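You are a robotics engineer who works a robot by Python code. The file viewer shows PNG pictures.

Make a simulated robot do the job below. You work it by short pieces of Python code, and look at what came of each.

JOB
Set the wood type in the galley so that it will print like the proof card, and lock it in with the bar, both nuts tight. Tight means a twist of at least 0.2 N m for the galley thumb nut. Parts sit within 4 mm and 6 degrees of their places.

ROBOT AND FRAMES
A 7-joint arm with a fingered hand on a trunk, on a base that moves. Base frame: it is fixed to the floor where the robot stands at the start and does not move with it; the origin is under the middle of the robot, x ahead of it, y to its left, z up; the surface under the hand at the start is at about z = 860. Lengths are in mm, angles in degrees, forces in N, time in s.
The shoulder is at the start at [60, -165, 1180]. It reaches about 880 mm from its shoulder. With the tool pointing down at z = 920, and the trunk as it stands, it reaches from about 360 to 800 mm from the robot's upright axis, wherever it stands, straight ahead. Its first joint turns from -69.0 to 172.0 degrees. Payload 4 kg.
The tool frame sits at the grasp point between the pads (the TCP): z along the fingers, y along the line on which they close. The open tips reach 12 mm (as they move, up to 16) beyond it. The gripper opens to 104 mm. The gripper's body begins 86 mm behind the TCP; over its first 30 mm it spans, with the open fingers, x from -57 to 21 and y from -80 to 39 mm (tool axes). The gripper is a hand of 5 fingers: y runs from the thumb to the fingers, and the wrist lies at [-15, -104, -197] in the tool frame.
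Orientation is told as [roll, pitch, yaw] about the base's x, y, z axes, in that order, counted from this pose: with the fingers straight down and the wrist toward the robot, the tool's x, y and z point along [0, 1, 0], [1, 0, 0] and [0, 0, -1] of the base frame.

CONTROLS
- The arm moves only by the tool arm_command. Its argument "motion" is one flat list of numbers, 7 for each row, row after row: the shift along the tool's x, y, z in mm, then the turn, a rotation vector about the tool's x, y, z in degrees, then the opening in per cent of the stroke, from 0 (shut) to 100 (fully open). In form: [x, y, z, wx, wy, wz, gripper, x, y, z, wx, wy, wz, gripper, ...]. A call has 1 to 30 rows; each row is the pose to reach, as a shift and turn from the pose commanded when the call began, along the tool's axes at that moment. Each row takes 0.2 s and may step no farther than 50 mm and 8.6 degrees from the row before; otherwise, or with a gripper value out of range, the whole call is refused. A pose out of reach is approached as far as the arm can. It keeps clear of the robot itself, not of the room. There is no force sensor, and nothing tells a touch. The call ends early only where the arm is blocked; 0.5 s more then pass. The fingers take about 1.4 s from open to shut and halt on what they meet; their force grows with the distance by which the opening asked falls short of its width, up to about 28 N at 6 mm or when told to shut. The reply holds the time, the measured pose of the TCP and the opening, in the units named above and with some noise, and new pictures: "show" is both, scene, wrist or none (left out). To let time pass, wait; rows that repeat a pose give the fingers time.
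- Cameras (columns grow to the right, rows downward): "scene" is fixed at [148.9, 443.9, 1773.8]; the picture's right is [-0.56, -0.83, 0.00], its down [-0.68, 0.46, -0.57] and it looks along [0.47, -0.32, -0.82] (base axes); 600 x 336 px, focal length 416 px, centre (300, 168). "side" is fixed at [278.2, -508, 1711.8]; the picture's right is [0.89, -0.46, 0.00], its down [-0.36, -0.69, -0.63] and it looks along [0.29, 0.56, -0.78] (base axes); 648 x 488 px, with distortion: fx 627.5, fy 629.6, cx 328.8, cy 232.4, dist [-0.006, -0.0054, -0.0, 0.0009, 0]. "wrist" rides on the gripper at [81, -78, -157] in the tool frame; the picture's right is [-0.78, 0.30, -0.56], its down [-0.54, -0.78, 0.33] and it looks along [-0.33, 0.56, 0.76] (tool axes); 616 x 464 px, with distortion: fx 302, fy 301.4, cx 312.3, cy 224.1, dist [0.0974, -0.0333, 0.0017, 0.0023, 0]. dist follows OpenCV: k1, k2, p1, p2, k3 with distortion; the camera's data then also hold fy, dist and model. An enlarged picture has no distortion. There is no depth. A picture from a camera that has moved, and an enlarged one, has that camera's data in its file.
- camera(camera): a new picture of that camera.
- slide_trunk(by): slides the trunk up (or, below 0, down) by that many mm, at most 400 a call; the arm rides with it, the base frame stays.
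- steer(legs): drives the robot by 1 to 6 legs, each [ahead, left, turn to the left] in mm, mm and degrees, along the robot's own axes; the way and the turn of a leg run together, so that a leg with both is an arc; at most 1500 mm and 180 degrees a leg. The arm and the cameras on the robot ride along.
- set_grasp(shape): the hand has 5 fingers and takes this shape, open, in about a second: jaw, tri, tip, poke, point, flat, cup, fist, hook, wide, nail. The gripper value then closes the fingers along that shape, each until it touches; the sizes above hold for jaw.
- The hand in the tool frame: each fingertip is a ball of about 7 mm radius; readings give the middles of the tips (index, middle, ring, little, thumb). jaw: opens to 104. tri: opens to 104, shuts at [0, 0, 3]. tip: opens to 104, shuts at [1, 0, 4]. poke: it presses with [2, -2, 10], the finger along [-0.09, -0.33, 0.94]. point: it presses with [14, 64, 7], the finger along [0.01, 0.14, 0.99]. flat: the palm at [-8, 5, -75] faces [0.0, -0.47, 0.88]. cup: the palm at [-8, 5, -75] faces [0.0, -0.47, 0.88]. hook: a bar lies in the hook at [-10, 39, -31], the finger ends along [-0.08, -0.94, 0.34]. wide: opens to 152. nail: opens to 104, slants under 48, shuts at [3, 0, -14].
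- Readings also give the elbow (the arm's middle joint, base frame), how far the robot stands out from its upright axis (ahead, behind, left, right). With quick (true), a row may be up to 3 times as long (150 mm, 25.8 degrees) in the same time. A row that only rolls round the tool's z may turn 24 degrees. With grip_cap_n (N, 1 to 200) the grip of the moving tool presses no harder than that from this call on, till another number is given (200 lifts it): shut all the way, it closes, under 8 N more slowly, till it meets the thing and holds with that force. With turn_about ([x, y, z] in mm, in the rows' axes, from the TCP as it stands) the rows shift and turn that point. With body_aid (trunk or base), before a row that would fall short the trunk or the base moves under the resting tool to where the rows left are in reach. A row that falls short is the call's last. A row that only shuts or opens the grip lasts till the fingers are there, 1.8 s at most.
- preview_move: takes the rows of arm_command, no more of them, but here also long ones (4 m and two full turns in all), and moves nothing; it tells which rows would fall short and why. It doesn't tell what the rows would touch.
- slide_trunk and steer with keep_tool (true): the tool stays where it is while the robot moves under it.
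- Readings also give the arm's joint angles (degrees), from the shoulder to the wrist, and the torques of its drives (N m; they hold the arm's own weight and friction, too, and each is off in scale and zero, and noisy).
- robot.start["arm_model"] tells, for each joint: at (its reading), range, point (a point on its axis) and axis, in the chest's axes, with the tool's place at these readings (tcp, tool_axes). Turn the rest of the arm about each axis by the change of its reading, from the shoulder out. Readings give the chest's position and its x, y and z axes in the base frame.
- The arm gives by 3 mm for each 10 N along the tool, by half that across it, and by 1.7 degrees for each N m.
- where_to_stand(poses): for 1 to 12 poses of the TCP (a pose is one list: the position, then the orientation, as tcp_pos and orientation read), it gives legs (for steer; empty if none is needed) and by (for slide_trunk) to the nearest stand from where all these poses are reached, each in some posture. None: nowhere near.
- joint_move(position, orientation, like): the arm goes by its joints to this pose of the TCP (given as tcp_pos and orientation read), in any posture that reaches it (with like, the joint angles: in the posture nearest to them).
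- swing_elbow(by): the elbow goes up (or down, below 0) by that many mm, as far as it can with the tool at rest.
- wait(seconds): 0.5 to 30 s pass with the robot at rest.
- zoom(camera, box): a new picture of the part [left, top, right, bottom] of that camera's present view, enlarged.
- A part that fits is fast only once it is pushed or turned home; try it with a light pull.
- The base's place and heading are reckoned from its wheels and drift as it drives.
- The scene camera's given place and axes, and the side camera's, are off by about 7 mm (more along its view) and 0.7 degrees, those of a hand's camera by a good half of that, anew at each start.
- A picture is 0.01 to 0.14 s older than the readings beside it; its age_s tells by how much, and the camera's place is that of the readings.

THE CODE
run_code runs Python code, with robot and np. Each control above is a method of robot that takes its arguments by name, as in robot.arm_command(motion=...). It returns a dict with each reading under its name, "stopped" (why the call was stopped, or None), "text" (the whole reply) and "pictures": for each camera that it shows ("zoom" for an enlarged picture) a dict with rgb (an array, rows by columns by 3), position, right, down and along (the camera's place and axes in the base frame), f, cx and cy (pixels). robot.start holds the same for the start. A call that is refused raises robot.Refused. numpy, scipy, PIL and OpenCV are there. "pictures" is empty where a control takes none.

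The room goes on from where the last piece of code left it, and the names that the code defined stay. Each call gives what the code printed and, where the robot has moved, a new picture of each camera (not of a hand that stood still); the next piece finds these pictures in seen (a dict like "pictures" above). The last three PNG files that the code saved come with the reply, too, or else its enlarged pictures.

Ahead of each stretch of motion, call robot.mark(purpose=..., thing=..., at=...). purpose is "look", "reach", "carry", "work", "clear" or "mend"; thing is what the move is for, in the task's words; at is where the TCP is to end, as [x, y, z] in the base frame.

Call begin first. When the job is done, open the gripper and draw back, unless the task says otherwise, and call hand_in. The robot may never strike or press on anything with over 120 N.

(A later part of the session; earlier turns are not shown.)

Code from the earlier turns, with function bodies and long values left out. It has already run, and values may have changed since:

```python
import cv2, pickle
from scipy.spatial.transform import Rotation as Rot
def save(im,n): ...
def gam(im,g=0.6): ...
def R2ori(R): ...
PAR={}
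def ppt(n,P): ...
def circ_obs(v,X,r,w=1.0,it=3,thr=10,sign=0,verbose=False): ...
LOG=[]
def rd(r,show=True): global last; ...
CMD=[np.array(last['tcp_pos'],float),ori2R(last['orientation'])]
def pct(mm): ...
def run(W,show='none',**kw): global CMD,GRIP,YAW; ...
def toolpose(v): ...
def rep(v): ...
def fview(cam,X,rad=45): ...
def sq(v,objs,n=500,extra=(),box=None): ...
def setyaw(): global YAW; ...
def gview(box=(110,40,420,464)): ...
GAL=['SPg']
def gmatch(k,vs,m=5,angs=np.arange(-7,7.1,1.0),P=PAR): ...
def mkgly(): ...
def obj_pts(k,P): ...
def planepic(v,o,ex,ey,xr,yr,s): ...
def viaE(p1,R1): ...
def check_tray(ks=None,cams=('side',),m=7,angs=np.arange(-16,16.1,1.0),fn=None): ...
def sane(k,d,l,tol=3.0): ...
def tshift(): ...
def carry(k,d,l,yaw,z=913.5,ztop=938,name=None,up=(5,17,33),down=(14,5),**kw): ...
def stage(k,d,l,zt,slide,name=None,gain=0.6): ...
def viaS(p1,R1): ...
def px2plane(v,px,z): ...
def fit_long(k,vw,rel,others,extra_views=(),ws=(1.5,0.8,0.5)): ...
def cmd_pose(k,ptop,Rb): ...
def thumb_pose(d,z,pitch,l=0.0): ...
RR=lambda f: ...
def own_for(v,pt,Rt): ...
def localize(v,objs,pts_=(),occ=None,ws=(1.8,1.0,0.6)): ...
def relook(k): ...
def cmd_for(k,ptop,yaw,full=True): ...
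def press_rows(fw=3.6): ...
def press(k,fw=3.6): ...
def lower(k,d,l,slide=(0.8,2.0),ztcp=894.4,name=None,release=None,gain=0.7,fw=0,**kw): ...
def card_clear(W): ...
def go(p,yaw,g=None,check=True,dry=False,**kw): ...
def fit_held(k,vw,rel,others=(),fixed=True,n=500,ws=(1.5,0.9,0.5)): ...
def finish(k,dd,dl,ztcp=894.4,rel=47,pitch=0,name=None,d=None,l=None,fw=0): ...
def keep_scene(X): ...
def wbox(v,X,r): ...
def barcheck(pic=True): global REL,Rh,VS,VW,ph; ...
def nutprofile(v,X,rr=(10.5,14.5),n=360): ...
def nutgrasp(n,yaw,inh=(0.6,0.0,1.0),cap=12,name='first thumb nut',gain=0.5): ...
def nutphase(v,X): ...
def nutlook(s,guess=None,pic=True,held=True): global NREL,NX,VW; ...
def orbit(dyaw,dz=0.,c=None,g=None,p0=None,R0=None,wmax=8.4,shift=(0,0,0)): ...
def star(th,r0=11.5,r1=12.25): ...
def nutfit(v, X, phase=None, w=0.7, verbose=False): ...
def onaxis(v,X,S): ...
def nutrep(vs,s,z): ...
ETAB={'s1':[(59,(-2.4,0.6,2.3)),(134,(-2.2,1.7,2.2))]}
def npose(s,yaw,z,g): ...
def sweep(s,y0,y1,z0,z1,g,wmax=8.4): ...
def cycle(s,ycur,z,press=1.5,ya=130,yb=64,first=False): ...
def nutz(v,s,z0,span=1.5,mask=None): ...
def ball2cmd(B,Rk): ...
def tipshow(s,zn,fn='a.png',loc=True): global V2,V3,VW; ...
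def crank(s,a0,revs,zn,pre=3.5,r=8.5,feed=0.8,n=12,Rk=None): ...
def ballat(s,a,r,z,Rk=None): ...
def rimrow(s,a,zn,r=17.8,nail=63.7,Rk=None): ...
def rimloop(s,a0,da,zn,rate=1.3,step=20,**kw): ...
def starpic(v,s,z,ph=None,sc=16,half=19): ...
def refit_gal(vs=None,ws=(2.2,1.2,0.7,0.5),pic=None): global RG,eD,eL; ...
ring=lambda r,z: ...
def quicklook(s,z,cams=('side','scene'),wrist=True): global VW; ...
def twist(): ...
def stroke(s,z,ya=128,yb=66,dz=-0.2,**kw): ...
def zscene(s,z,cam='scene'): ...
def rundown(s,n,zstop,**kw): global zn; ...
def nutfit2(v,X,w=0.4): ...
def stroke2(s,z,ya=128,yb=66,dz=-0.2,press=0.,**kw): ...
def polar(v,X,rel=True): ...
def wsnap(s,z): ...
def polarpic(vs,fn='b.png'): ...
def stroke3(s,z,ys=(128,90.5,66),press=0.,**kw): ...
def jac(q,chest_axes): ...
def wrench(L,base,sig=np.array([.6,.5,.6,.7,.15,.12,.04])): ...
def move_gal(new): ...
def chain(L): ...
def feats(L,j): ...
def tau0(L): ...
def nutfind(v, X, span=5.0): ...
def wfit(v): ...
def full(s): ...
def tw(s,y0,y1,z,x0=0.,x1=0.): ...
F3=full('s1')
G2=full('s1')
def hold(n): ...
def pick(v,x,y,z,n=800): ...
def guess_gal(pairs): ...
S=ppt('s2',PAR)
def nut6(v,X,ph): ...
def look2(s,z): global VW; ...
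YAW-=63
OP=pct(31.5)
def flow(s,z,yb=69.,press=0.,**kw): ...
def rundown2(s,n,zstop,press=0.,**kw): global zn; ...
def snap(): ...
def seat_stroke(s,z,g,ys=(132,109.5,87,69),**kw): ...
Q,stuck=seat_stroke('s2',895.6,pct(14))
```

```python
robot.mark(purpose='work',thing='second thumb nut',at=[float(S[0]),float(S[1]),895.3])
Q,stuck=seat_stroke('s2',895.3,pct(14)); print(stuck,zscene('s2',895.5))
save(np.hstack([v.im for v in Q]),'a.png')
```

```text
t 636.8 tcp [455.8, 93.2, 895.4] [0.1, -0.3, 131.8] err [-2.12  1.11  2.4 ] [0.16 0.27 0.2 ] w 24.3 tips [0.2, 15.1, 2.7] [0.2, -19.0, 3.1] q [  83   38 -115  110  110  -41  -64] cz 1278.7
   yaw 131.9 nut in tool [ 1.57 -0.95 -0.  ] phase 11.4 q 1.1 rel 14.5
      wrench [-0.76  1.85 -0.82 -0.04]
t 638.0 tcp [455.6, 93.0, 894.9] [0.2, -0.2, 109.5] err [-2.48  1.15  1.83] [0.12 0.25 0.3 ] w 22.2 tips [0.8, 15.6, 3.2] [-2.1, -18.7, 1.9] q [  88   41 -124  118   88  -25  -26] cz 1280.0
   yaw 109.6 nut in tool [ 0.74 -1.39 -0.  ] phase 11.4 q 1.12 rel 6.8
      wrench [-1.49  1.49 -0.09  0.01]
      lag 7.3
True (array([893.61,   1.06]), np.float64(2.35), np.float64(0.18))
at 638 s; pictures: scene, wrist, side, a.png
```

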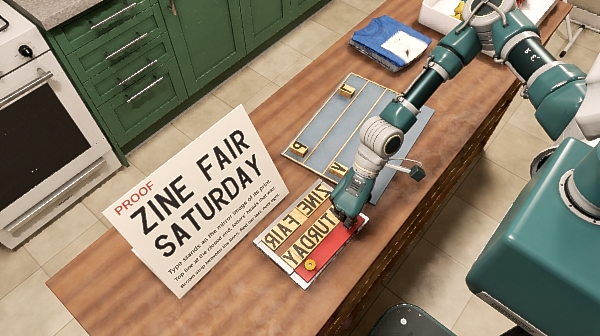

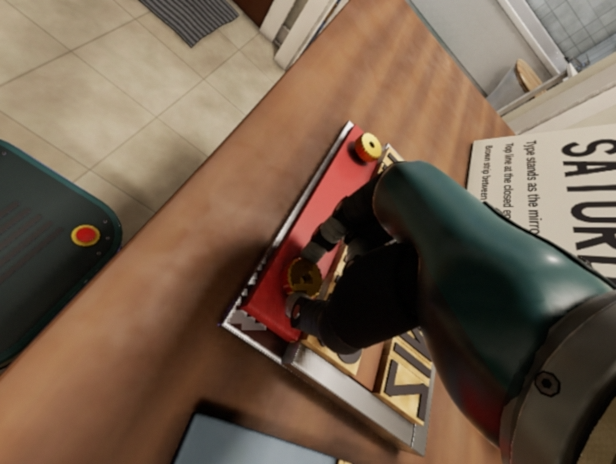

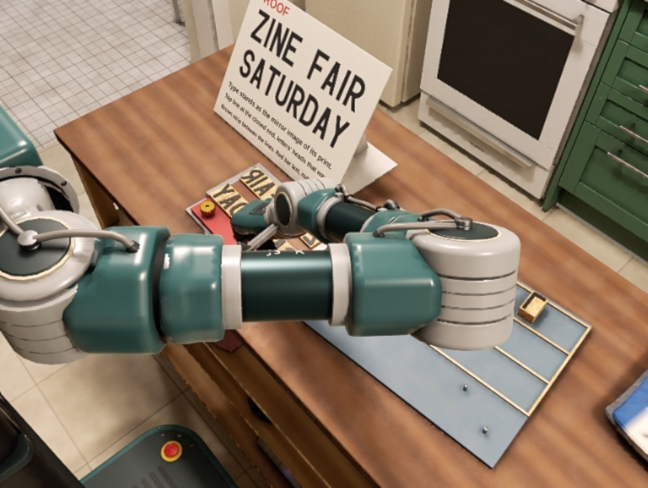

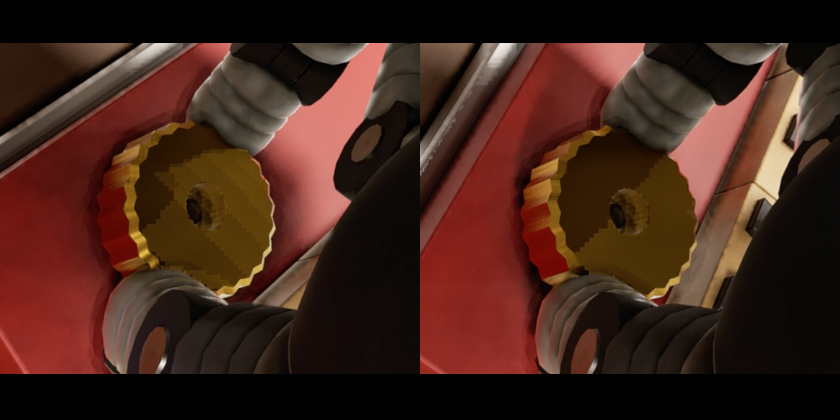

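```python
robot.mark(purpose='reach',thing='second thumb nut',at=[float(S[0]),float(S[1]),894.5])
W=[npose('s2',109.7,895.4,pct(33))]+[npose('s2',y,z,g) for y,z,g in ((111,899,pct(33)),(116,906,pct(37)),(122,911,pct(47)),(127,913,pct(62)))]
r=run(W); setyaw()
r=rd(robot.set_grasp(shape='tri')); GRIP=100
NC=np.array([0.2,1.3,0.])
r=run([npose('s2',127,z,pct(g)) for z,g in ((912,75),(911,55),(910,38),(909,33),(907,33),(903,33),(898.5,33),(895.4,33),(894.3,33),(894.2,33))]); setyaw()
def full2():
    v=gview((100,60,440,464)); localize(v,GAL+['G'],[],occ=GAL+['G']); v.p,v.R=toolpose(v); wfit(v); v.L=LOG[-1]
    v.w=wrench(LOG[-1],tau0(LOG[-1]))[0]; t=np.array(last['fingertips'])[[0,1,4]]; c=v.R.T@(v.X-v.p)
    print('   vs cmd',v.p-CMD[0],np.degrees(Rot.from_matrix(v.R@CMD[1].T).as_rotvec()),'wrench',v.w.round(2)[[0,1,2,5]],'tips-nut',(t-c).round(1).tolist()); v.im=sq(v,[],500,box=(258,228,356,326)); return v
H0=full2(); save(H0.im,'a.png')
```

```text
t 640.3 tcp [453.3, 92.4, 912.5] [0.1, -0.3, 126.9] err [-4.66  0.36  1.78] [0.18 0.26 0.2 ] w 60.9 tips [0.4, 38.2, 4.0] [0.4, -39.2, 3.4] q [  86   40 -116  114  108  -38  -56] cz 1280.1
t 641.2 stop None tcp [454.2, 91.3, 912.9] [0.1, -0.3, 126.9] w 96.6 q [85.9, 40.4, -116.6, 113.9, 107.9, -37.9, -56.3]
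t 644.2 tcp [455.8, 91.7, 893.4] [0.1, -0.3, 126.9] err [-2.82  1.04  1.48] [0.18 0.26 0.2 ] w 33.9 tips [9.3, 24.5, 4.5] [-0.3, -24.8, 2.7] q [  83   40 -117  112  107  -37  -58] cz 1280.0
loc n 154 in 111 med 0.118 own [-0.05  1.81  0.55 -0.22  0.01 -0.03] sd [0.06 0.08 0.17 0.09 0.08 0.04]
   yaw 126.8 nut in tool [-0.63  2.1   0.  ] phase 7.9 q 0.95 rel 1.2
   vs cmd [-1.89  1.16  1.37] [-0.    0.37  0.08] wrench [-0.32  0.56 -0.57  0.05] tips-nut [[9.9, 22.4, 4.5], [-8.5, 21.1, 4.5], [0.3, -26.9, 2.7]]
at 644 s; pictures: scene, wrist, side, a.png
```

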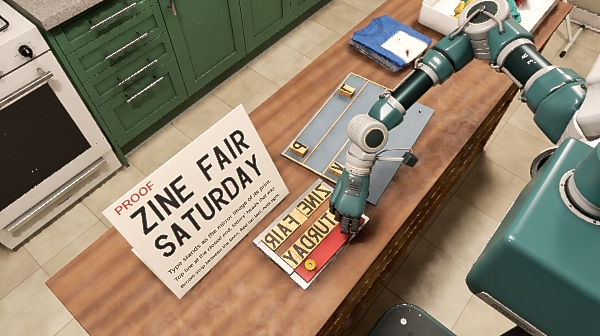

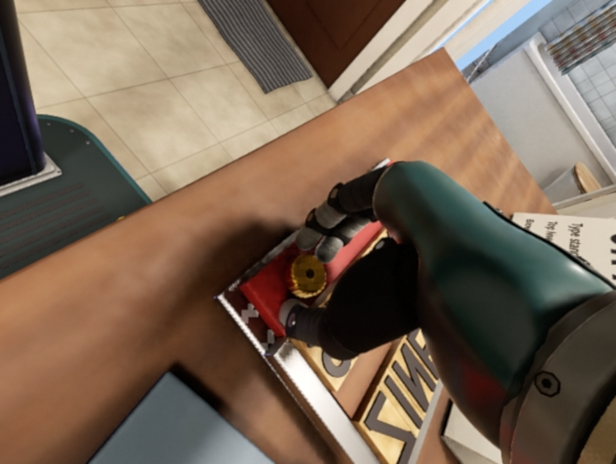

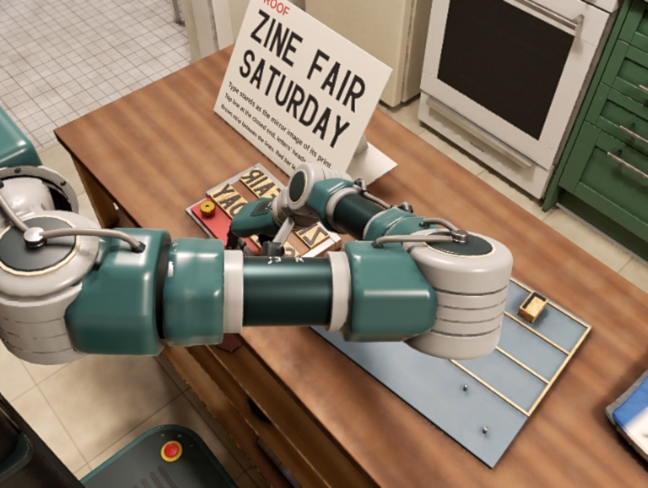

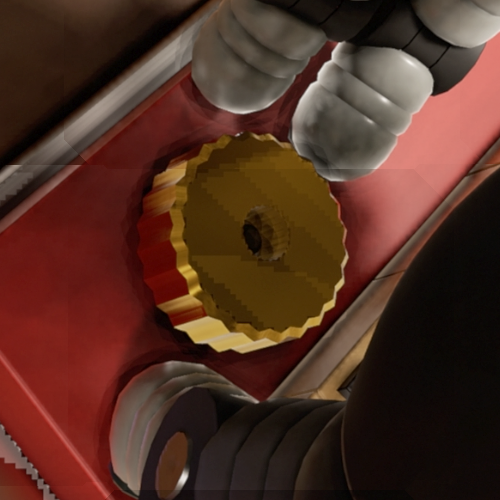

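```python
robot.mark(purpose='work',thing='second thumb nut',at=[float(S[0]),float(S[1]),894.3])
GT_=pct(8)
def snap3(zn=895.6):
    v=gview((255,238,359,316)); p,R=toolpose(v); zt=-(zn-(CMD[0][2]+2.0)); v.X,ph,q=nutfind(v,p+R@[0.5,1,zt]); v.ph=(ph,q); v.yaw=R2ori(R)[2]; v.L=LOG[-1]
    c=R.T@(v.X-p); t=np.array(last['fingertips'])[[0,1,4]]; v.w=wrench(LOG[-1],tau0(LOG[-1]))[0]; v.tx=(t-c)[2,0]
    print('   yaw',round(v.yaw,1),'nut',c.round(1),'phase',round(ph,1),round(q,2),'wrench',v.w.round(2)[[0,1,2,5]],'tips-nut',(t-c).round(1).tolist()); v.im=sq(v,[],400,box=(268,238,346,316)); return v
r=run([npose('s2',127,894.2,GT_)],grip_cap_n=200); HH=[snap3()]
for y0,y1 in ((127,121),(121,115),(115,109)):
    r=run(sweep('s2',y0,y1,894.2,894.2,GT_)); setyaw(); HH.append(snap3())
    if HH[-1].tx>3.2 or HH[-1].w[5]<-0.3: break
save(np.hstack([v.im for v in HH]),'a.png')
```

```text
t 645.4 tcp [455.9, 89.2, 892.1] [0.2, -0.3, 126.8] err [-2.72 -1.46  0.18] [0.12 0.34 0.1 ] w 18.2 tips [10.4, 14.3, 2.7] [1.1, -15.8, 1.8] q [  83   40 -117  112  107  -37  -58] cz 1280.0
   yaw 126.8 nut [-0.3  2.9 -1.7] phase 7.9 0.98 wrench [-0.5   2.12  1.04 -0.  ] tips-nut [[10.7, 11.4, 4.4], [-11.0, 11.5, 4.3], [1.4, -18.7, 3.5]]
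t 646.0 tcp [455.9, 89.3, 893.0] [0.5, -0.2, 121.1] err [-2.62 -1.24  1.07] [-0.09  0.53  0.4 ] w 17.2 tips [9.8, 14.3, 3.7] [-1.4, -15.9, 2.2] q [  85   40 -120  113  104  -32  -50] cz 1283.2
   yaw 121.2 nut [-1.1  2.7 -1.7] phase 6.5 1.02 wrench [-1.44  3.01  2.08 -0.06] tips-nut [[10.9, 11.6, 5.4], [-10.2, 11.7, 4.3], [-0.3, -18.6, 3.9]]
t 646.7 tcp [455.8, 89.3, 893.0] [0.3, -0.4, 115.2] err [-2.61 -1.13  1.05] [0.24 0.44 0.5 ] w 17.2 tips [9.8, 14.3, 3.7] [-1.4, -15.9, 2.2] q [  86   41 -122  115   97  -28  -40] cz 1283.1
   yaw 115.2 nut [-1.1  2.7 -1.7] phase 0.9 1.0 wrench [ 0.55  2.9   1.64 -0.03] tips-nut [[10.9, 11.6, 5.4], [-10.2, 11.7, 4.3], [-0.3, -18.6, 3.9]]
t 647.7 tcp [455.2, 90.3, 894.0] [0.5, -0.1, 108.8] err [-3.09 -0.03  2.03] [-0.07  0.51  0.1 ] w 17.5 tips [7.5, 15.6, 2.4] [-1.4, -15.9, 2.2] q [  86   42 -123  117   86  -25  -25] cz 1283.0
   yaw 108.9 nut [-0.6  2.  -1.6] phase 9.6 1.05 wrench [ 1.12  2.32 -0.56 -0.07] tips-nut [[8.1, 13.6, 4.0], [-9.7, 14.1, 4.5], [-0.8, -17.9, 3.8]]
at 648 s; pictures: scene, wrist, side, a.png
```

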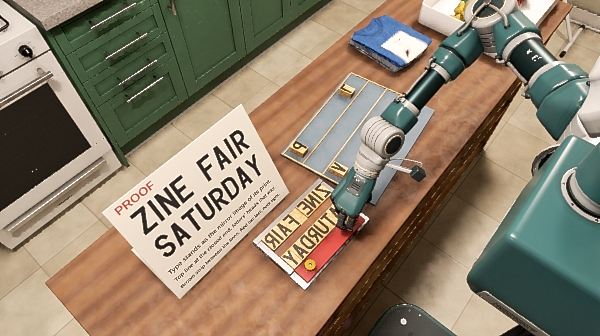

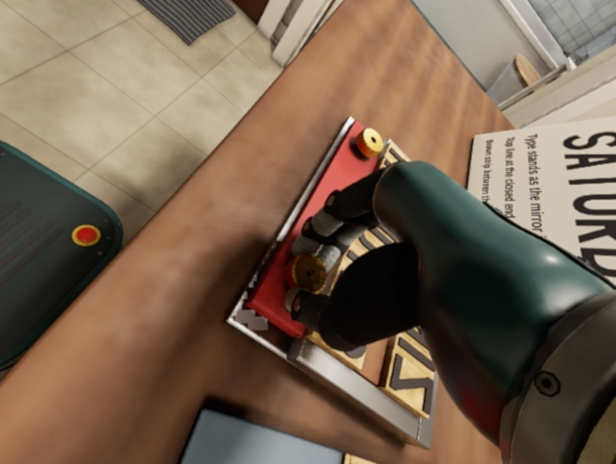

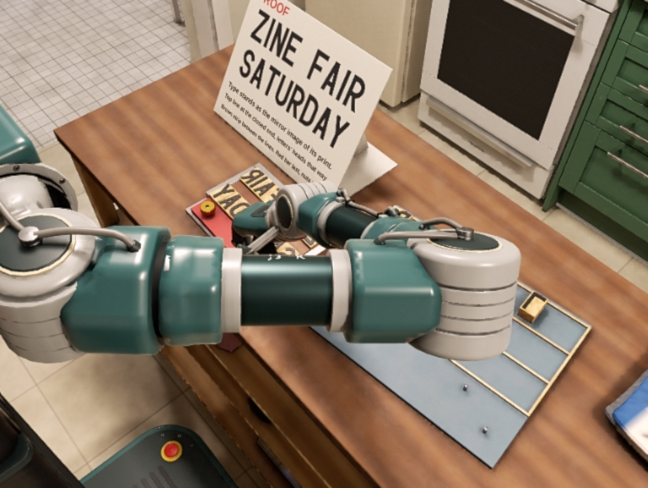

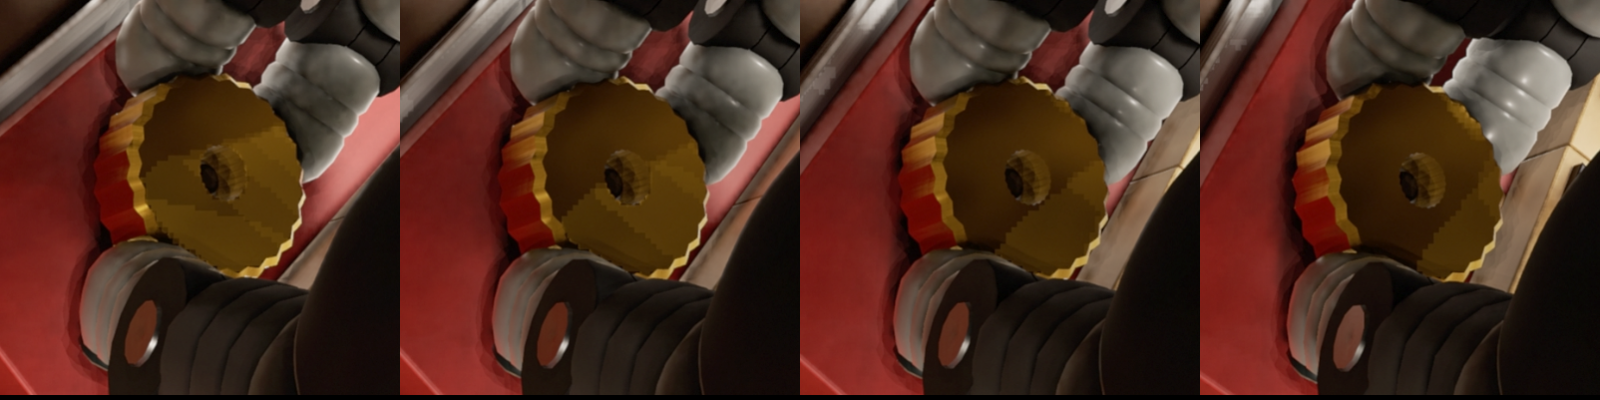

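```python
H2=[]
for y0,y1 in ((109,102),(102,95),(95,88)):
    r=run(sweep('s2',y0,y1,894.2,894.2,GT_)); setyaw(); H2.append(snap3())
    if H2[-1].tx>3.2 or H2[-1].w[5]<-0.3: break
save(np.hstack([v.im for v in H2]),'a.png'); print(zscene('s2',895.5))
```

```text
t 651.7 tcp [455.6, 90.8, 894.2] [0.4, -0.1, 101.7] err [-2.54  0.57  2.2 ] [0.02 0.41 0.  ] w 18.1 tips [8.6, 14.8, 3.0] [-2.1, -16.1, 1.8] q [  85   43 -122  120   72  -25   -7] cz 1282.9
   yaw 101.9 nut [-0.5  2.1 -1.6] phase 7.1 1.01 wrench [0.55 1.83 0.35 0.02] tips-nut [[9.1, 12.7, 4.6], [-8.2, 14.3, 5.4], [-1.6, -18.2, 3.4]]
t 655.0 tcp [454.3, 91.5, 893.3] [0.2, 0.3, 94.9] err [-3.69  1.35  1.28] [-0.32  0.17  0.2 ] w 17.9 tips [8.6, 14.8, 3.0] [-0.4, -16.3, 2.0] q [  80   45 -117  122   59  -29    8] cz 1282.9
   yaw 94.8 nut [-0.1  1.8 -1.6] phase 13.9 1.02 wrench [-0.82  1.22  0.5  -0.02] tips-nut [[8.7, 13.0, 4.6], [-8.6, 14.6, 5.4], [-0.3, -18.1, 3.6]]
t 655.8 tcp [454.1, 91.4, 893.7] [0.3, 0.0, 88.1] err [-3.73  1.31  1.66] [0.01 0.3  0.4 ] w 16.9 tips [7.1, 15.0, 3.6] [-0.4, -16.3, 2.0] q [  75   47 -113  124   50  -34   19] cz 1282.9
   yaw 88.1 nut [-0.3  1.7 -1.6] phase 6.7 1.02 wrench [-0.7   1.2   0.83  0.04] tips-nut [[7.4, 13.3, 5.2], [-8.3, 14.0, 5.4], [-0.1, -18.0, 3.6]]
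(array([895.35,  -0.02]), np.float64(3.35), np.float64(0.12))
at 656 s; pictures: scene, wrist, side, a.png
```

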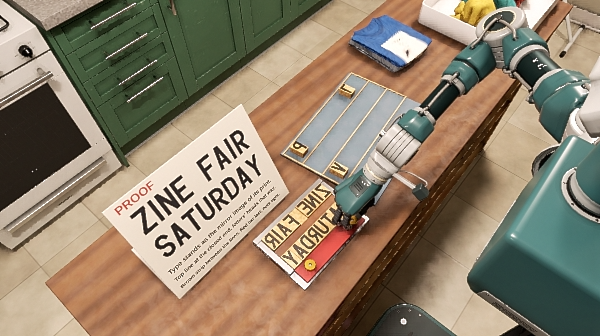

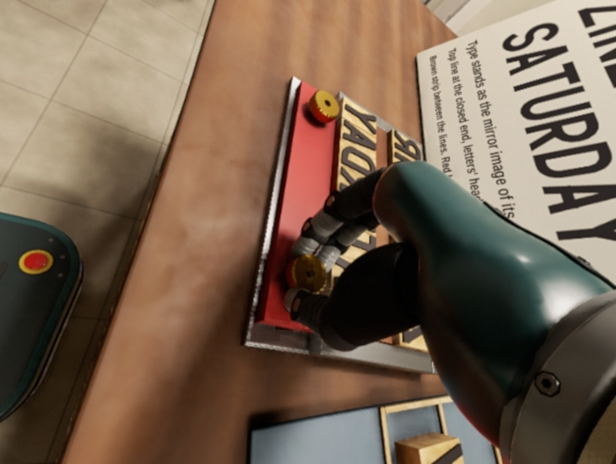

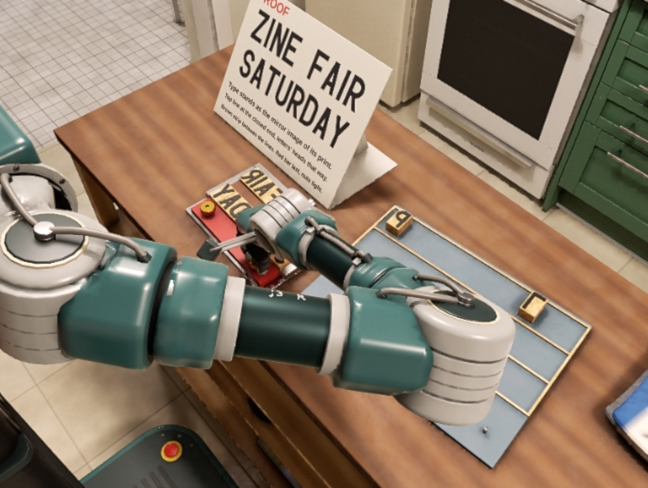

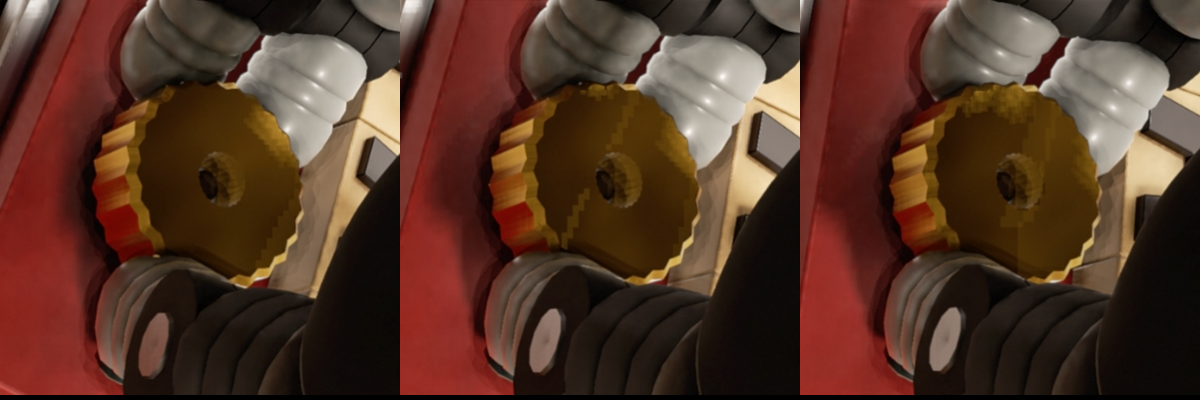

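```python
def tri_stroke(s,ys,z=894.2,g=None,txmax=3.2,tmax=0.3,xs=None):
    g=GT_ if g is None else g; yb=YAW+0.3; n=int(np.ceil((ys[0]-yb-5.2)/8.4)); a=np.r_[2.6,2.6+(ys[0]-yb-5.2)*np.arange(1,n+1)/n]
    W=[(CMD[0],CMD[1],pct(30))]+[npose(s,yb+x,z,pct(30)) for x in a]+[npose(s,ys[0],z,pct(30)),npose(s,ys[0],z,g)]
    run(W); setyaw(); out=[snap3()]; tot=0
    for a,b in zip(ys[:-1],ys[1:]):
        run(sweep(s,a,b,z,z,g)); setyaw(); out.append(snap3()); d=(out[-1].ph[0]-out[-2].ph[0]+12)%15-12; tot+=d; print('      nut turned',round(d,1),'total',round(tot,1))
        if out[-1].tx>txmax or out[-1].w[5]<-tmax: break
    save(np.hstack([v.im for v in out[-4:]]),'a.png'); return out
robot.mark(purpose='work',thing='second thumb nut',at=[float(S[0]),float(S[1]),894.3])
H3=tri_stroke('s2',(128,120,112,104,96,88))
```

```text
t 659.7 tcp [456.0, 92.2, 892.0] [0.1, -0.1, 128.0] err [-2.64  1.52  0.09] [0.02 0.14 0.3 ] w 18.0 tips [8.8, 15.7, 3.0] [-1.3, -16.9, 2.7] q [  83   39 -117  111  108  -38  -59] cz 1280.9
   yaw 128.2 nut [ 1.1  1.7 -1.7] phase 6.4 1.0 wrench [-2.78  1.34  1.95  0.03] tips-nut [[7.7, 14.0, 4.7], [-11.6, 11.8, 3.7], [-2.4, -18.6, 4.4]]
t 660.4 tcp [455.8, 91.9, 891.7] [0.2, -0.1, 119.9] err [-2.7   1.38 -0.24] [-0.01  0.22  0.2 ] w 18.0 tips [7.3, 16.0, 2.8] [-2.1, -17.1, 2.4] q [  86   40 -121  114  103  -31  -48] cz 1280.6
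   yaw 120.1 nut [ 0.6  1.4 -1.7] phase 4.1 1.01 wrench [-1.42  2.67 -1.59  0.03] tips-nut [[6.7, 14.6, 4.5], [-10.1, 13.2, 3.5], [-2.7, -18.5, 4.1]]
      nut turned -2.3 total -2.3
t 661.0 tcp [456.0, 91.9, 891.7] [0.1, -0.1, 112.0] err [-2.35  1.52 -0.26] [0.06 0.13 0.3 ] w 17.4 tips [9.2, 14.9, 3.3] [-2.1, -17.1, 2.4] q [  88   41 -124  117   92  -26  -32] cz 1278.6
   yaw 112.1 nut [ 0.9  1.4 -1.6] phase 10.3 1.07 wrench [-2.99  0.63 -0.4  -0.01] tips-nut [[8.3, 13.5, 4.9], [-11.1, 12.3, 4.1], [-3.0, -18.5, 4.0]]
      nut turned -8.8 total -11.1
t 661.8 tcp [457.2, 91.4, 893.7] [0.0, -0.3, 103.9] err [-0.99  1.14  1.71] [0.29 0.07 0.2 ] w 17.4 tips [10.2, 15.2, 3.0] [-1.3, -16.0, 2.4] q [  88   42 -124  119   76  -23  -11] cz 1278.6
   yaw 104.0 nut [ 1.5  1.5 -1.6] phase 3.6 1.01 wrench [-4.03  0.53 -0.31 -0.06] tips-nut [[8.7, 13.7, 4.6], [-10.6, 12.3, 3.7], [-2.8, -17.5, 4.0]]
      nut turned -6.7 total -17.8
t 662.6 tcp [457.1, 90.9, 893.7] [0.0, -0.2, 96.0] err [-0.91  0.74  1.69] [0.2  0.02 0.3 ] w 17.7 tips [8.7, 15.9, 3.1] [-1.2, -15.2, 1.6] q [  83   45 -120  122   61  -27    6] cz 1278.6
   yaw 96.2 nut [ 1.5  1.8 -1.6] phase 11.0 1.01 wrench [-4.59 -0.39  0.21 -0.09] tips-nut [[7.2, 14.1, 4.7], [-11.0, 11.6, 4.9], [-2.7, -17.0, 3.2]]
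      nut turned -7.6 total -25.4
t 663.3 tcp [456.2, 90.5, 892.2] [-0.1, -0.1, 88.1] err [-1.63  0.41  0.16] [ 0.1 -0.1  0.4] w 18.2 tips [8.7, 15.9, 3.1] [-1.2, -15.2, 1.6] q [  76   47 -114  125   49  -33   20] cz 1278.6
   yaw 88.2 nut [ 1.6  1.8 -1.6] phase 3.5 0.99 wrench [-4.36 -1.69  3.16 -0.  ] tips-nut [[7.1, 14.1, 4.7], [-10.0, 12.6, 3.9], [-2.8, -17.0, 3.2]]
      nut turned -7.5 total -32.9
at 663 s; pictures: scene, wrist, side, a.png
```

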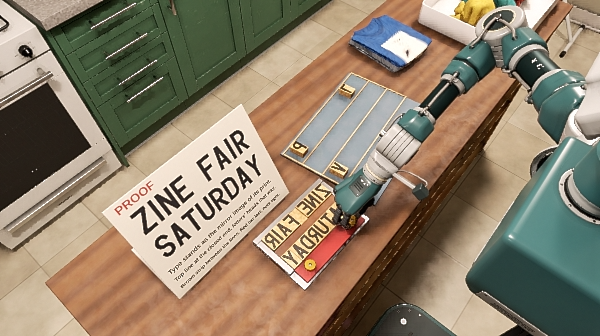

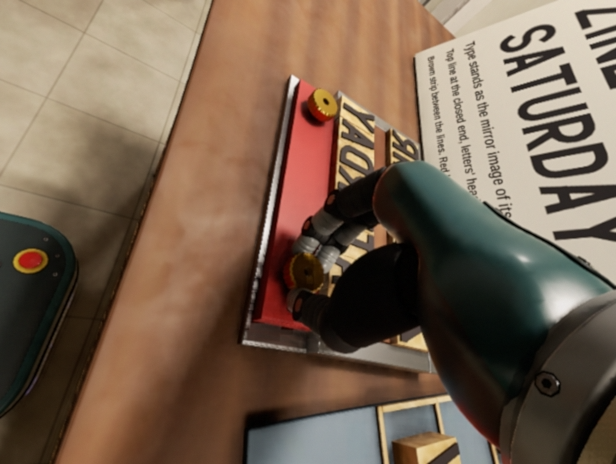

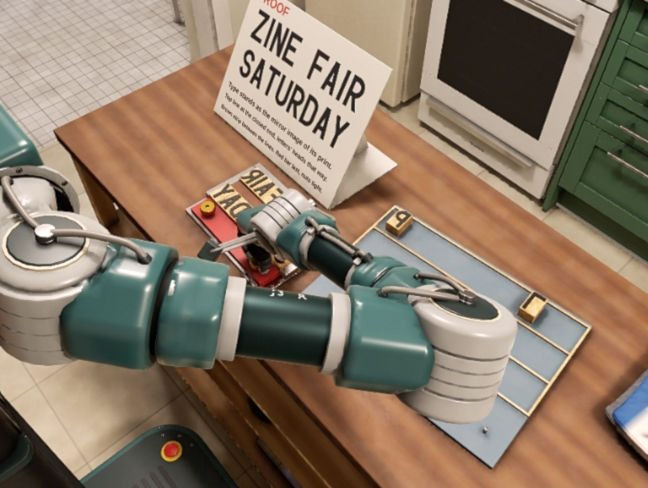

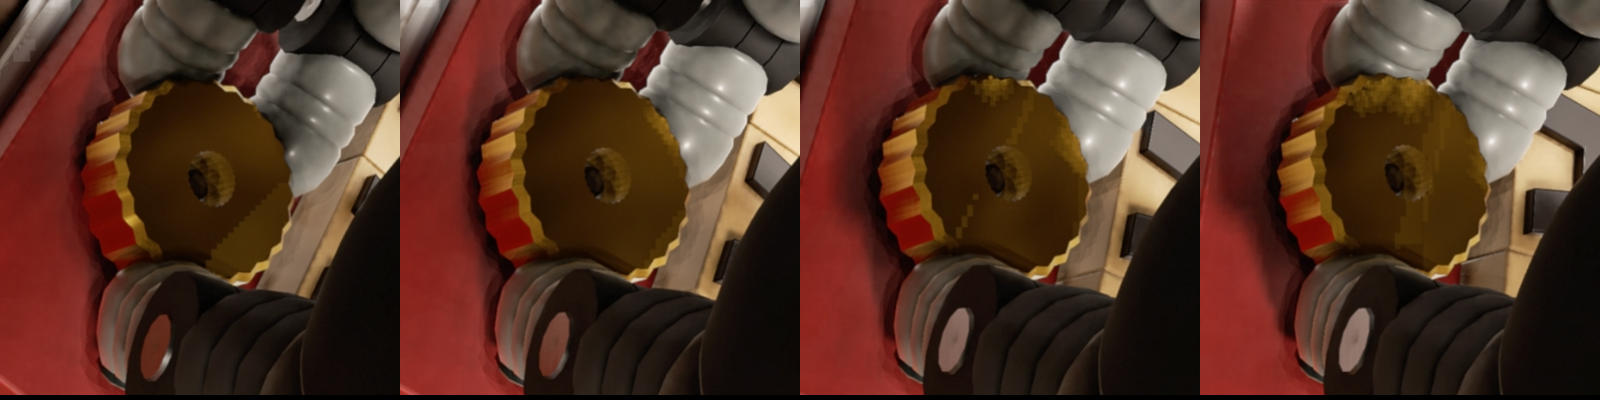

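```python
def heights(cams=('scene','side')):
    for s in('s1','s2'):
        Sx=ppt(s,PAR)
        for c in cams:
            v=fview(c,np.r_[Sx[:2],895.5],18); X,ph,q=nutfind(v,np.r_[Sx[:2],895.5],1.0); o=circ_obs(v,X,3.35,0.5)
            print(s,c,'star',np.round(onaxis(v,X,Sx),2),'q',round(q,2),'phase rel',round((ph-PAR['gyaw'])%15,1),'bore',o and (np.round(onaxis(v,o[1],Sx),2),round(o[2],2),round(o[3],2)))
vs=refit_gal(ws=(1.2,0.7,0.5)); heights()
VW=gview((200,60,440,400)); localize(VW,GAL+['G'],[],occ=GAL+['G']); rep(VW)
for s in('s1','s2'):
    Sx=ppt(s,PAR); X,ph,q=nutfind(VW,np.r_[Sx[:2],895.5],1.5); print(s,np.round(onaxis(VW,X,Sx),2),q,round((ph-PAR['gyaw'])%15,1))
Sx=ppt('s1',PAR); th=np.radians(np.arange(0,360,10)); ring=lambda r,z:[(np.r_[Sx[:2]+r*np.array([np.cos(t),np.sin(t)]),z],0.1) for t in th]
bx=wbox(VW,np.r_[Sx[:2],888],24); save(np.hstack([sq(VW,[],700,box=bx),sq(VW,['BARg'],700,box=bx,extra=ring(9,879.8)+ring(12.25,895.6))]),'a.png')
```

```text
galley 563.31 193.57 12.91 n 152 in 105 sd [0.02 0.03 0.02] s1 [422.08 238.18 891.58] s2 [455.61  91.89 891.58]
s1 scene star [895.46   0.11] q 1.01 phase rel 1.4 bore (array([895.51,   0.07]), np.float64(3.3), np.float64(0.06))
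s1 side star [895.41  -0.13] q 0.97 phase rel 1.3 bore (array([895.58,  -0.13]), np.float64(3.32), np.float64(0.06))
s2 scene star [895.4  -0.1] q 0.72 phase rel 5.3 bore (array([895.38,  -0.02]), np.float64(3.36), np.float64(0.06))
s2 side star [895.55   0.17] q 0.52 phase rel 5.0 bore (array([895.98,  -0.19]), np.float64(3.8), np.float64(0.06))
loc n 246 in 164 med 0.098 own [-0.27  2.1   0.04 -0.02 -0.   -0.18] sd [0.06 0.04 0.11 0.03 0.04 0.02]
tool [457.57  90.78 892.76] [-0.08 -0.26 88.05] vs cmd [-0.26  0.69  0.72] [ 0.26 -0.09  0.35] vs reading [1.37 0.28 0.56] [ 0.16  0.01 -0.05]
s1 [895.47  -0.02] 1.2318108654580784 1.4
s2 [895.5    0.26] 1.016883792726409 5.8
at 663 s; pictures: a.png
```

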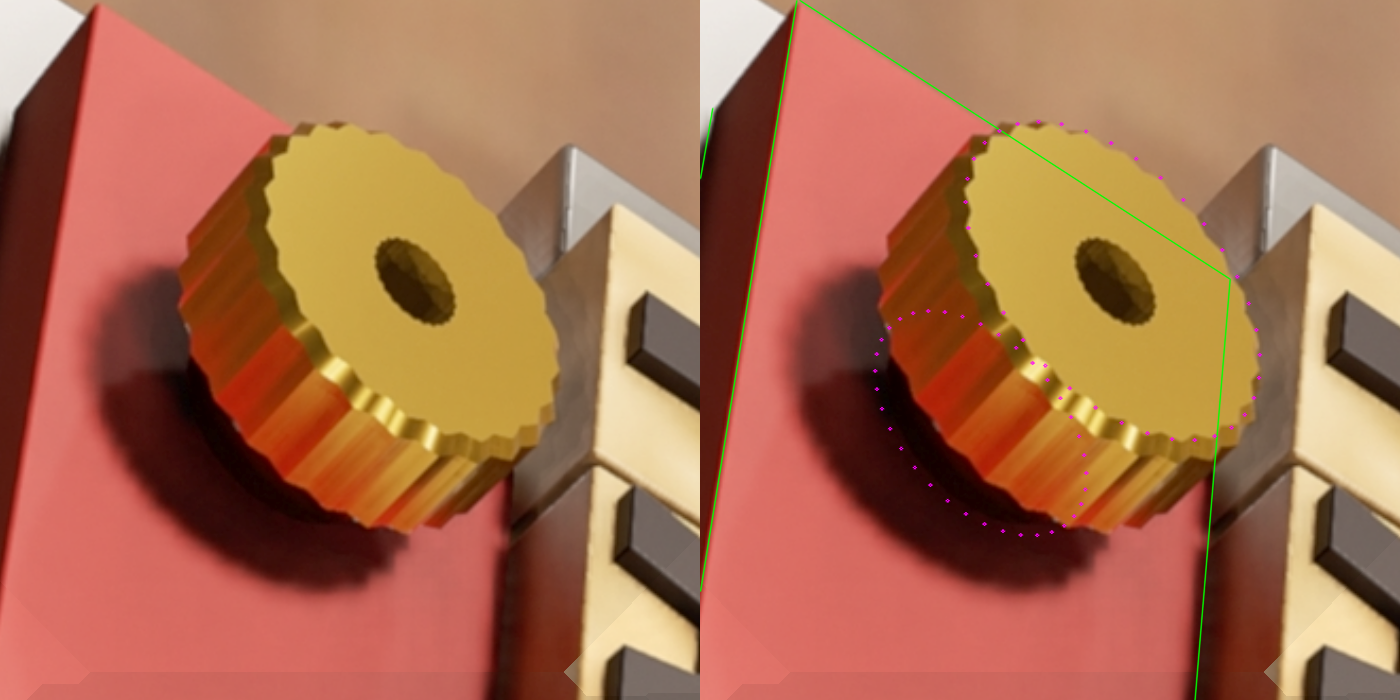

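```python
Sx=ppt('s1',PAR)
X,ph,q=nutfind(H0,np.r_[Sx[:2],895.5],1.5); print('t644',np.round(onaxis(H0,X,Sx),2),q,round((ph-PAR['gyaw'])%15,1))
print('nut in H0 at',wbox(H0,Sx,1))
# fixed-camera comparison with galley views stored at t=514 is gone; look at the present ones closely
ims=[]
for c in('scene','side'):
    v=fview(c,np.r_[Sx[:2],895.5],18); X,ph,q=nutfind(v,np.r_[Sx[:2],895.5],1.0); im,_=polar(v,X,rel=False) if False else (None,None)
    th=np.radians(np.arange(0,360,0.25)+PAR['gyaw']); r_=np.arange(14.5,10,-0.05); U=np.stack([np.cos(th),np.sin(th),0*th],1)
    im=gam(np.nan_to_num(v.sample(X+r_[:,None,None]*U[None])).astype(np.uint8),0.8).copy()
    for k in range(24): cv2.line(im,(k*60,70),(k*60,89),(0,0,255),1)
    ims.append(im); print(c,(ph-PAR['gyaw'])%15)
for v,gy,c0 in ((F3,12.07,None),(G2,12.07,None),(H0,PAR['gyaw'],Sx),(VW,PAR['gyaw'],Sx)):
    X,ph,q=nutfind(v,np.r_[(v.X if c0 is None else c0)[:2],895.6],2.5)
    th=np.radians(np.arange(0,360,0.25)+gy); U=np.stack([np.cos(th),np.sin(th),0*th],1)
    im=gam(np.nan_to_num(v.sample(X+r_[:,None,None]*U[None])).astype(np.uint8),0.8).copy()
    for k in range(24): cv2.line(im,(k*60,70),(k*60,89),(0,0,255),1)
    ims.append(im); print((ph-gy)%15,q)
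save(np.vstack(ims),'a.png')
```

```text
t644 [896.47   1.14] 0.1644767731435726 10.7
nut in H0 at (np.float64(399.15587600196875), np.float64(179.69027989214413), np.float64(401.2419414068843), np.float64(181.77634529705972))
scene 1.413857075890066
side 1.2512229300281046
13.07224029673187 1.116895576967614
13.026211821539821 1.025027278621562
5.897925470421006 0.17296589424103223
1.401377703206581 1.235787391360224
at 663 s; pictures: a.png
```

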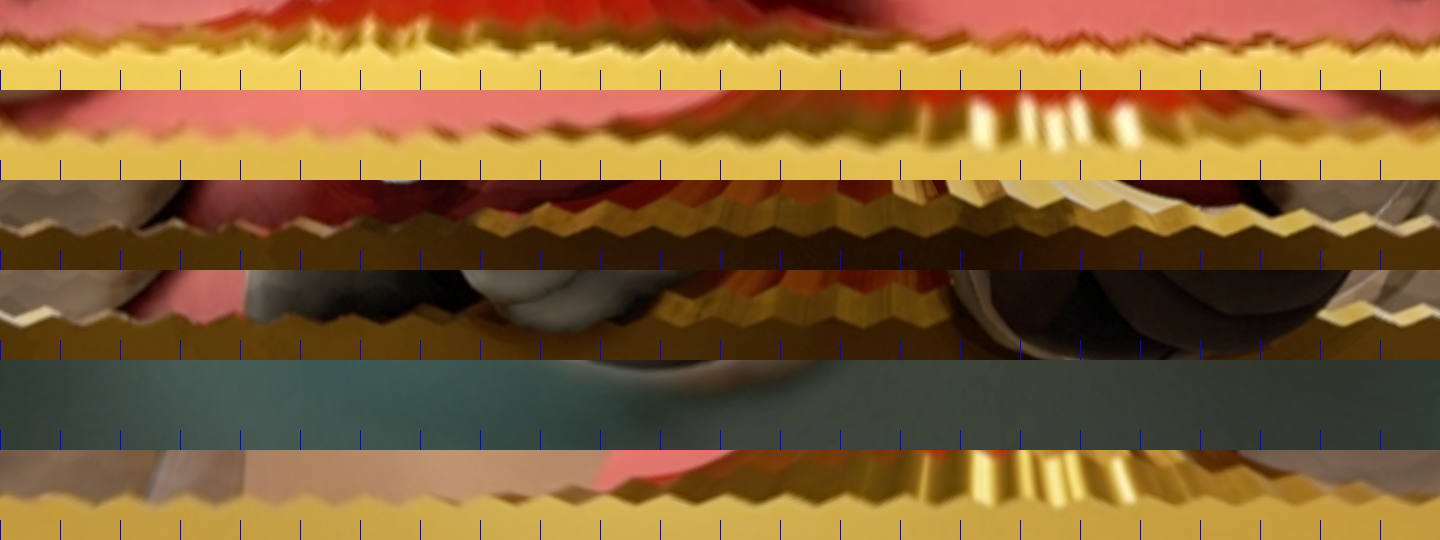

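```python
import inspect
S=ppt('s2',PAR)
robot.mark(purpose='work',thing='second thumb nut',at=[float(S[0]),float(S[1]),893.0])
out=tri_stroke('s2',(128,120,112,104,96,88))
```

```text
t 667.1 tcp [455.1, 90.2, 890.9] [0.0, -0.1, 128.0] err [-3.47 -0.47 -1.01] [0.08 0.06 0.3 ] w 17.6 tips [8.4, 16.1, 2.8] [-0.8, -16.1, 3.2] q [  84   39 -118  111  108  -37  -60] cz 1282.9
   yaw 128.2 nut [-0.7  2.4 -1.7] phase 3.3 0.99 wrench [-1.56  2.28  0.51 -0.05] tips-nut [[9.1, 13.7, 4.5], [-9.1, 13.4, 4.6], [-0.1, -18.5, 4.9]]
t 667.8 tcp [455.5, 90.1, 891.0] [0.2, -0.3, 119.9] err [-2.94 -0.41 -0.94] [0.16 0.32 0.2 ] w 16.9 tips [8.4, 16.1, 2.8] [-2.6, -16.5, 2.4] q [  86   40 -122  114  103  -30  -49] cz 1280.1
   yaw 120.0 nut [-0.2  2.4 -1.7] phase 2.1 1.0 wrench [-0.7   1.94 -0.39 -0.05] tips-nut [[8.6, 13.7, 4.5], [-9.6, 13.4, 4.6], [-2.4, -18.9, 4.1]]
      nut turned -1.2 total -1.2
t 668.5 tcp [454.6, 89.9, 890.9] [0.1, -0.2, 112.1] err [-3.69 -0.47 -1.06] [0.15 0.17 0.4 ] w 16.8 tips [8.4, 16.1, 2.8] [-5.2, -15.2, 2.1] q [  88   40 -124  117   92  -25  -32] cz 1281.6
   yaw 112.1 nut [-1.   2.4 -1.6] phase 1.9 1.03 wrench [-2.1   1.85 -0.07 -0.11] tips-nut [[9.4, 13.7, 4.4], [-8.8, 13.4, 4.5], [-4.2, -17.6, 3.7]]
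      nut turned -0.2 total -1.5
t 669.1 tcp [454.7, 89.6, 892.0] [0.3, 0.0, 103.9] err [-3.42 -0.65  0.01] [-0.07  0.29  0.2 ] w 16.9 tips [7.8, 14.5, 2.2] [-2.9, -15.3, 1.7] q [  86   43 -123  120   76  -25  -12] cz 1278.5
   yaw 103.9 nut [-1.3  2.3 -1.6] phase 11.6 1.02 wrench [-0.06  2.31 -0.54 -0.16] tips-nut [[9.1, 12.2, 3.8], [-8.5, 13.5, 4.5], [-1.6, -17.6, 3.3]]
      nut turned -5.3 total -6.7
t 670.5 tcp [454.5, 89.3, 892.2] [0.5, 0.0, 96.3] err [-3.45 -0.85  0.19] [-0.05  0.5   0.6 ] w 17.3 tips [8.3, 15.9, 2.9] [-1.4, -15.6, 2.2] q [  82   45 -118  122   62  -28    5] cz 1279.6
   yaw 96.3 nut [-1.6  2.6 -1.6] phase 6.6 0.98 wrench [ 0.36  0.25  2.89 -0.11] tips-nut [[9.9, 13.3, 4.5], [-8.5, 13.4, 5.0], [0.2, -18.2, 3.8]]
      nut turned -5.0 total -11.7
t 671.1 tcp [454.2, 89.3, 892.2] [0.3, -0.2, 88.3] err [-3.57 -0.78  0.16] [0.21 0.29 0.6 ] w 17.7 tips [8.3, 15.9, 2.9] [-1.4, -15.6, 2.2] q [  76   47 -113  125   50  -33   19] cz 1279.6
   yaw 88.5 nut [-1.4  2.8 -1.6] phase 1.0 0.97 wrench [ 2.22  2.27  2.04 -0.14] tips-nut [[9.7, 13.1, 4.5], [-8.7, 13.2, 5.0], [0.0, -18.4, 3.8]]
      nut turned -5.6 total -17.3
at 671 s; pictures: scene, wrist, side, a.png
```

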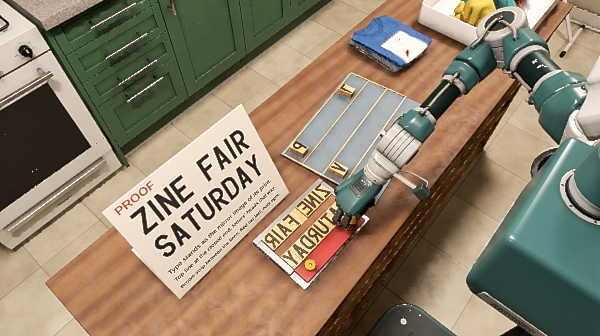

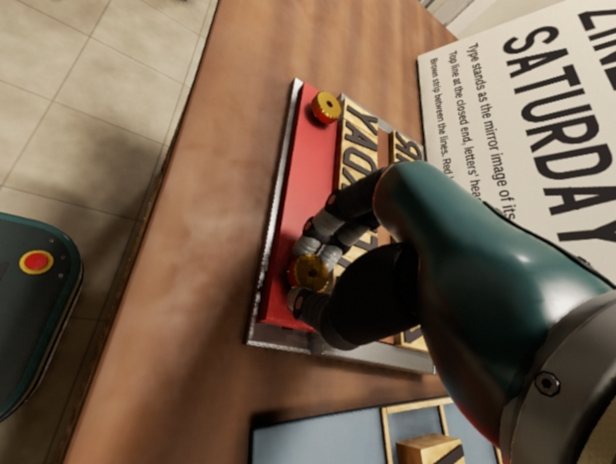

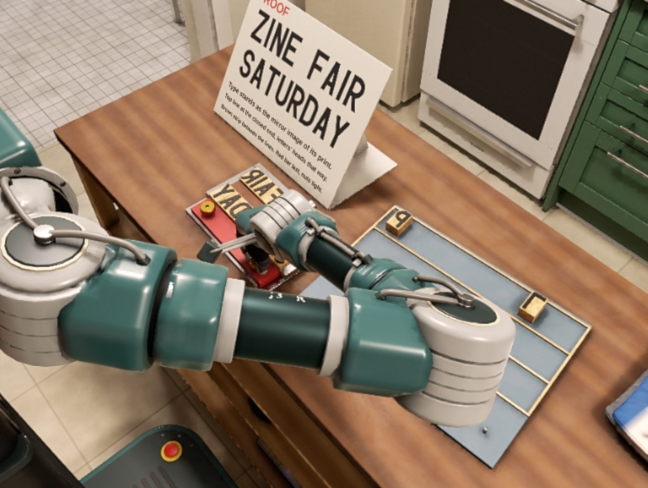

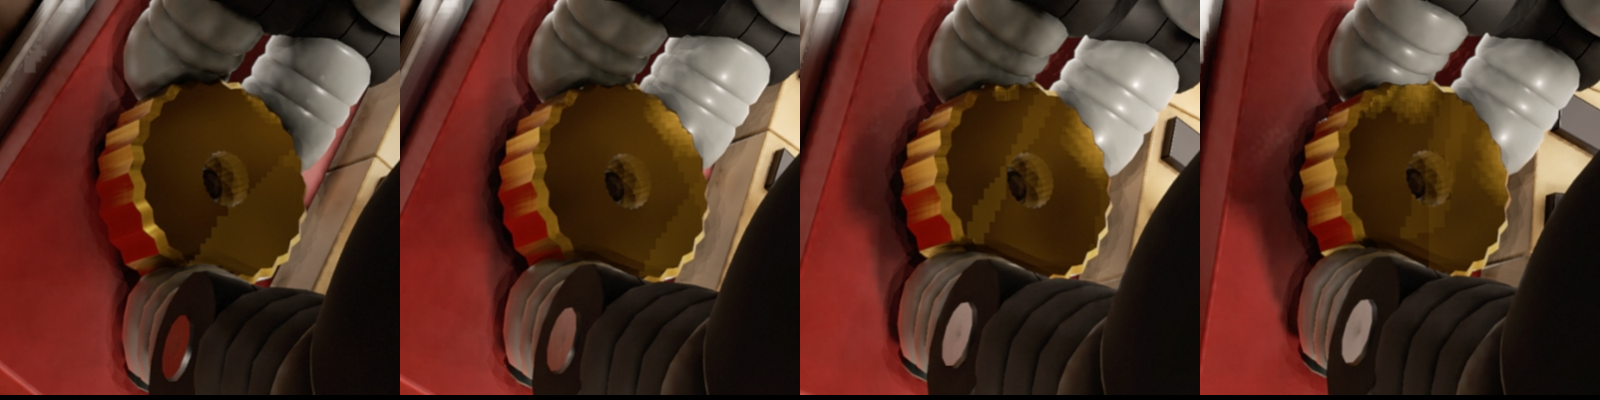

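```python
out=tri_stroke('s2',(128,112,104,96,88))
```

```text
t 675.1 tcp [455.4, 88.7, 894.0] [0.1, -0.3, 128.0] err [-3.17 -1.97  2.09] [0.18 0.26 0.3 ] w 18.2 tips [7.7, 15.0, 3.0] [0.6, -15.9, 2.0] q [  83   40 -116  111  108  -38  -59] cz 1280.7
   yaw 128.0 nut [ 0.3  1.5 -1.7] phase 2.0 1.07 wrench [-0.98  1.86  0.91  0.01] tips-nut [[7.4, 13.5, 4.7], [-10.9, 13.6, 4.0], [0.3, -17.4, 3.7]]
t 676.0 tcp [454.8, 89.6, 894.0] [0.3, -0.1, 112.1] err [-3.49 -0.77  2.04] [-0.02  0.32  0.4 ] w 17.0 tips [10.3, 14.3, 3.9] [-3.2, -15.0, 1.9] q [  87   41 -123  117   92  -26  -32] cz 1282.4
   yaw 112.1 nut [-0.6  1.5 -1.6] phase 1.2 1.09 wrench [ 2.56  3.16 -0.07 -0.18] tips-nut [[10.9, 12.8, 5.5], [-10.2, 14.2, 5.1], [-2.6, -16.5, 3.5]]
      nut turned -0.8 total -0.8
t 676.7 tcp [455.0, 89.3, 893.8] [0.4, -0.2, 104.4] err [-3.12 -0.95  1.81] [0.1  0.44 0.7 ] w 16.4 tips [10.3, 14.3, 3.9] [-6.6, -14.4, 1.5] q [  85   43 -122  119   78  -26  -14] cz 1279.5
   yaw 104.3 nut [-0.2  2.3 -1.6] phase 1.9 1.02 wrench [ 0.53  3.05 -0.11 -0.12] tips-nut [[10.5, 12.0, 5.5], [-11.5, 13.1, 4.9], [-6.4, -16.7, 3.1]]
      nut turned 0.7 total -0.1
t 677.4 tcp [454.8, 89.3, 894.1] [0.4, -0.1, 96.6] err [-3.15 -0.85  2.09] [0.06 0.41 0.9 ] w 15.9 tips [10.3, 14.3, 3.9] [-6.0, -13.7, 1.7] q [  82   45 -118  122   63  -28    4] cz 1279.6
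   yaw 96.5 nut [-0.2  2.1 -1.6] phase 12.9 1.01 wrench [ 1.48  3.04  0.68 -0.21] tips-nut [[10.5, 12.2, 5.5], [-11.5, 13.3, 4.9], [-5.8, -15.8, 3.3]]
      nut turned -3.9 total -4.1
t 678.1 tcp [454.8, 89.4, 894.1] [0.5, 0.0, 88.7] err [-2.97 -0.68  2.06] [0.02 0.5  1.  ] w 15.0 tips [11.3, 14.5, 3.1] [-6.0, -13.7, 1.7] q [  76   47 -113  124   51  -33   18] cz 1279.6
   yaw 88.7 nut [ 0.3  2.  -1.6] phase 8.5 0.96 wrench [-0.02  1.25  2.03 -0.2 ] tips-nut [[11.0, 12.5, 4.7], [-12.0, 13.4, 4.9], [-6.3, -15.7, 3.3]]
      nut turned -4.4 total -8.5
at 678 s; pictures: scene, wrist, side, a.png
```

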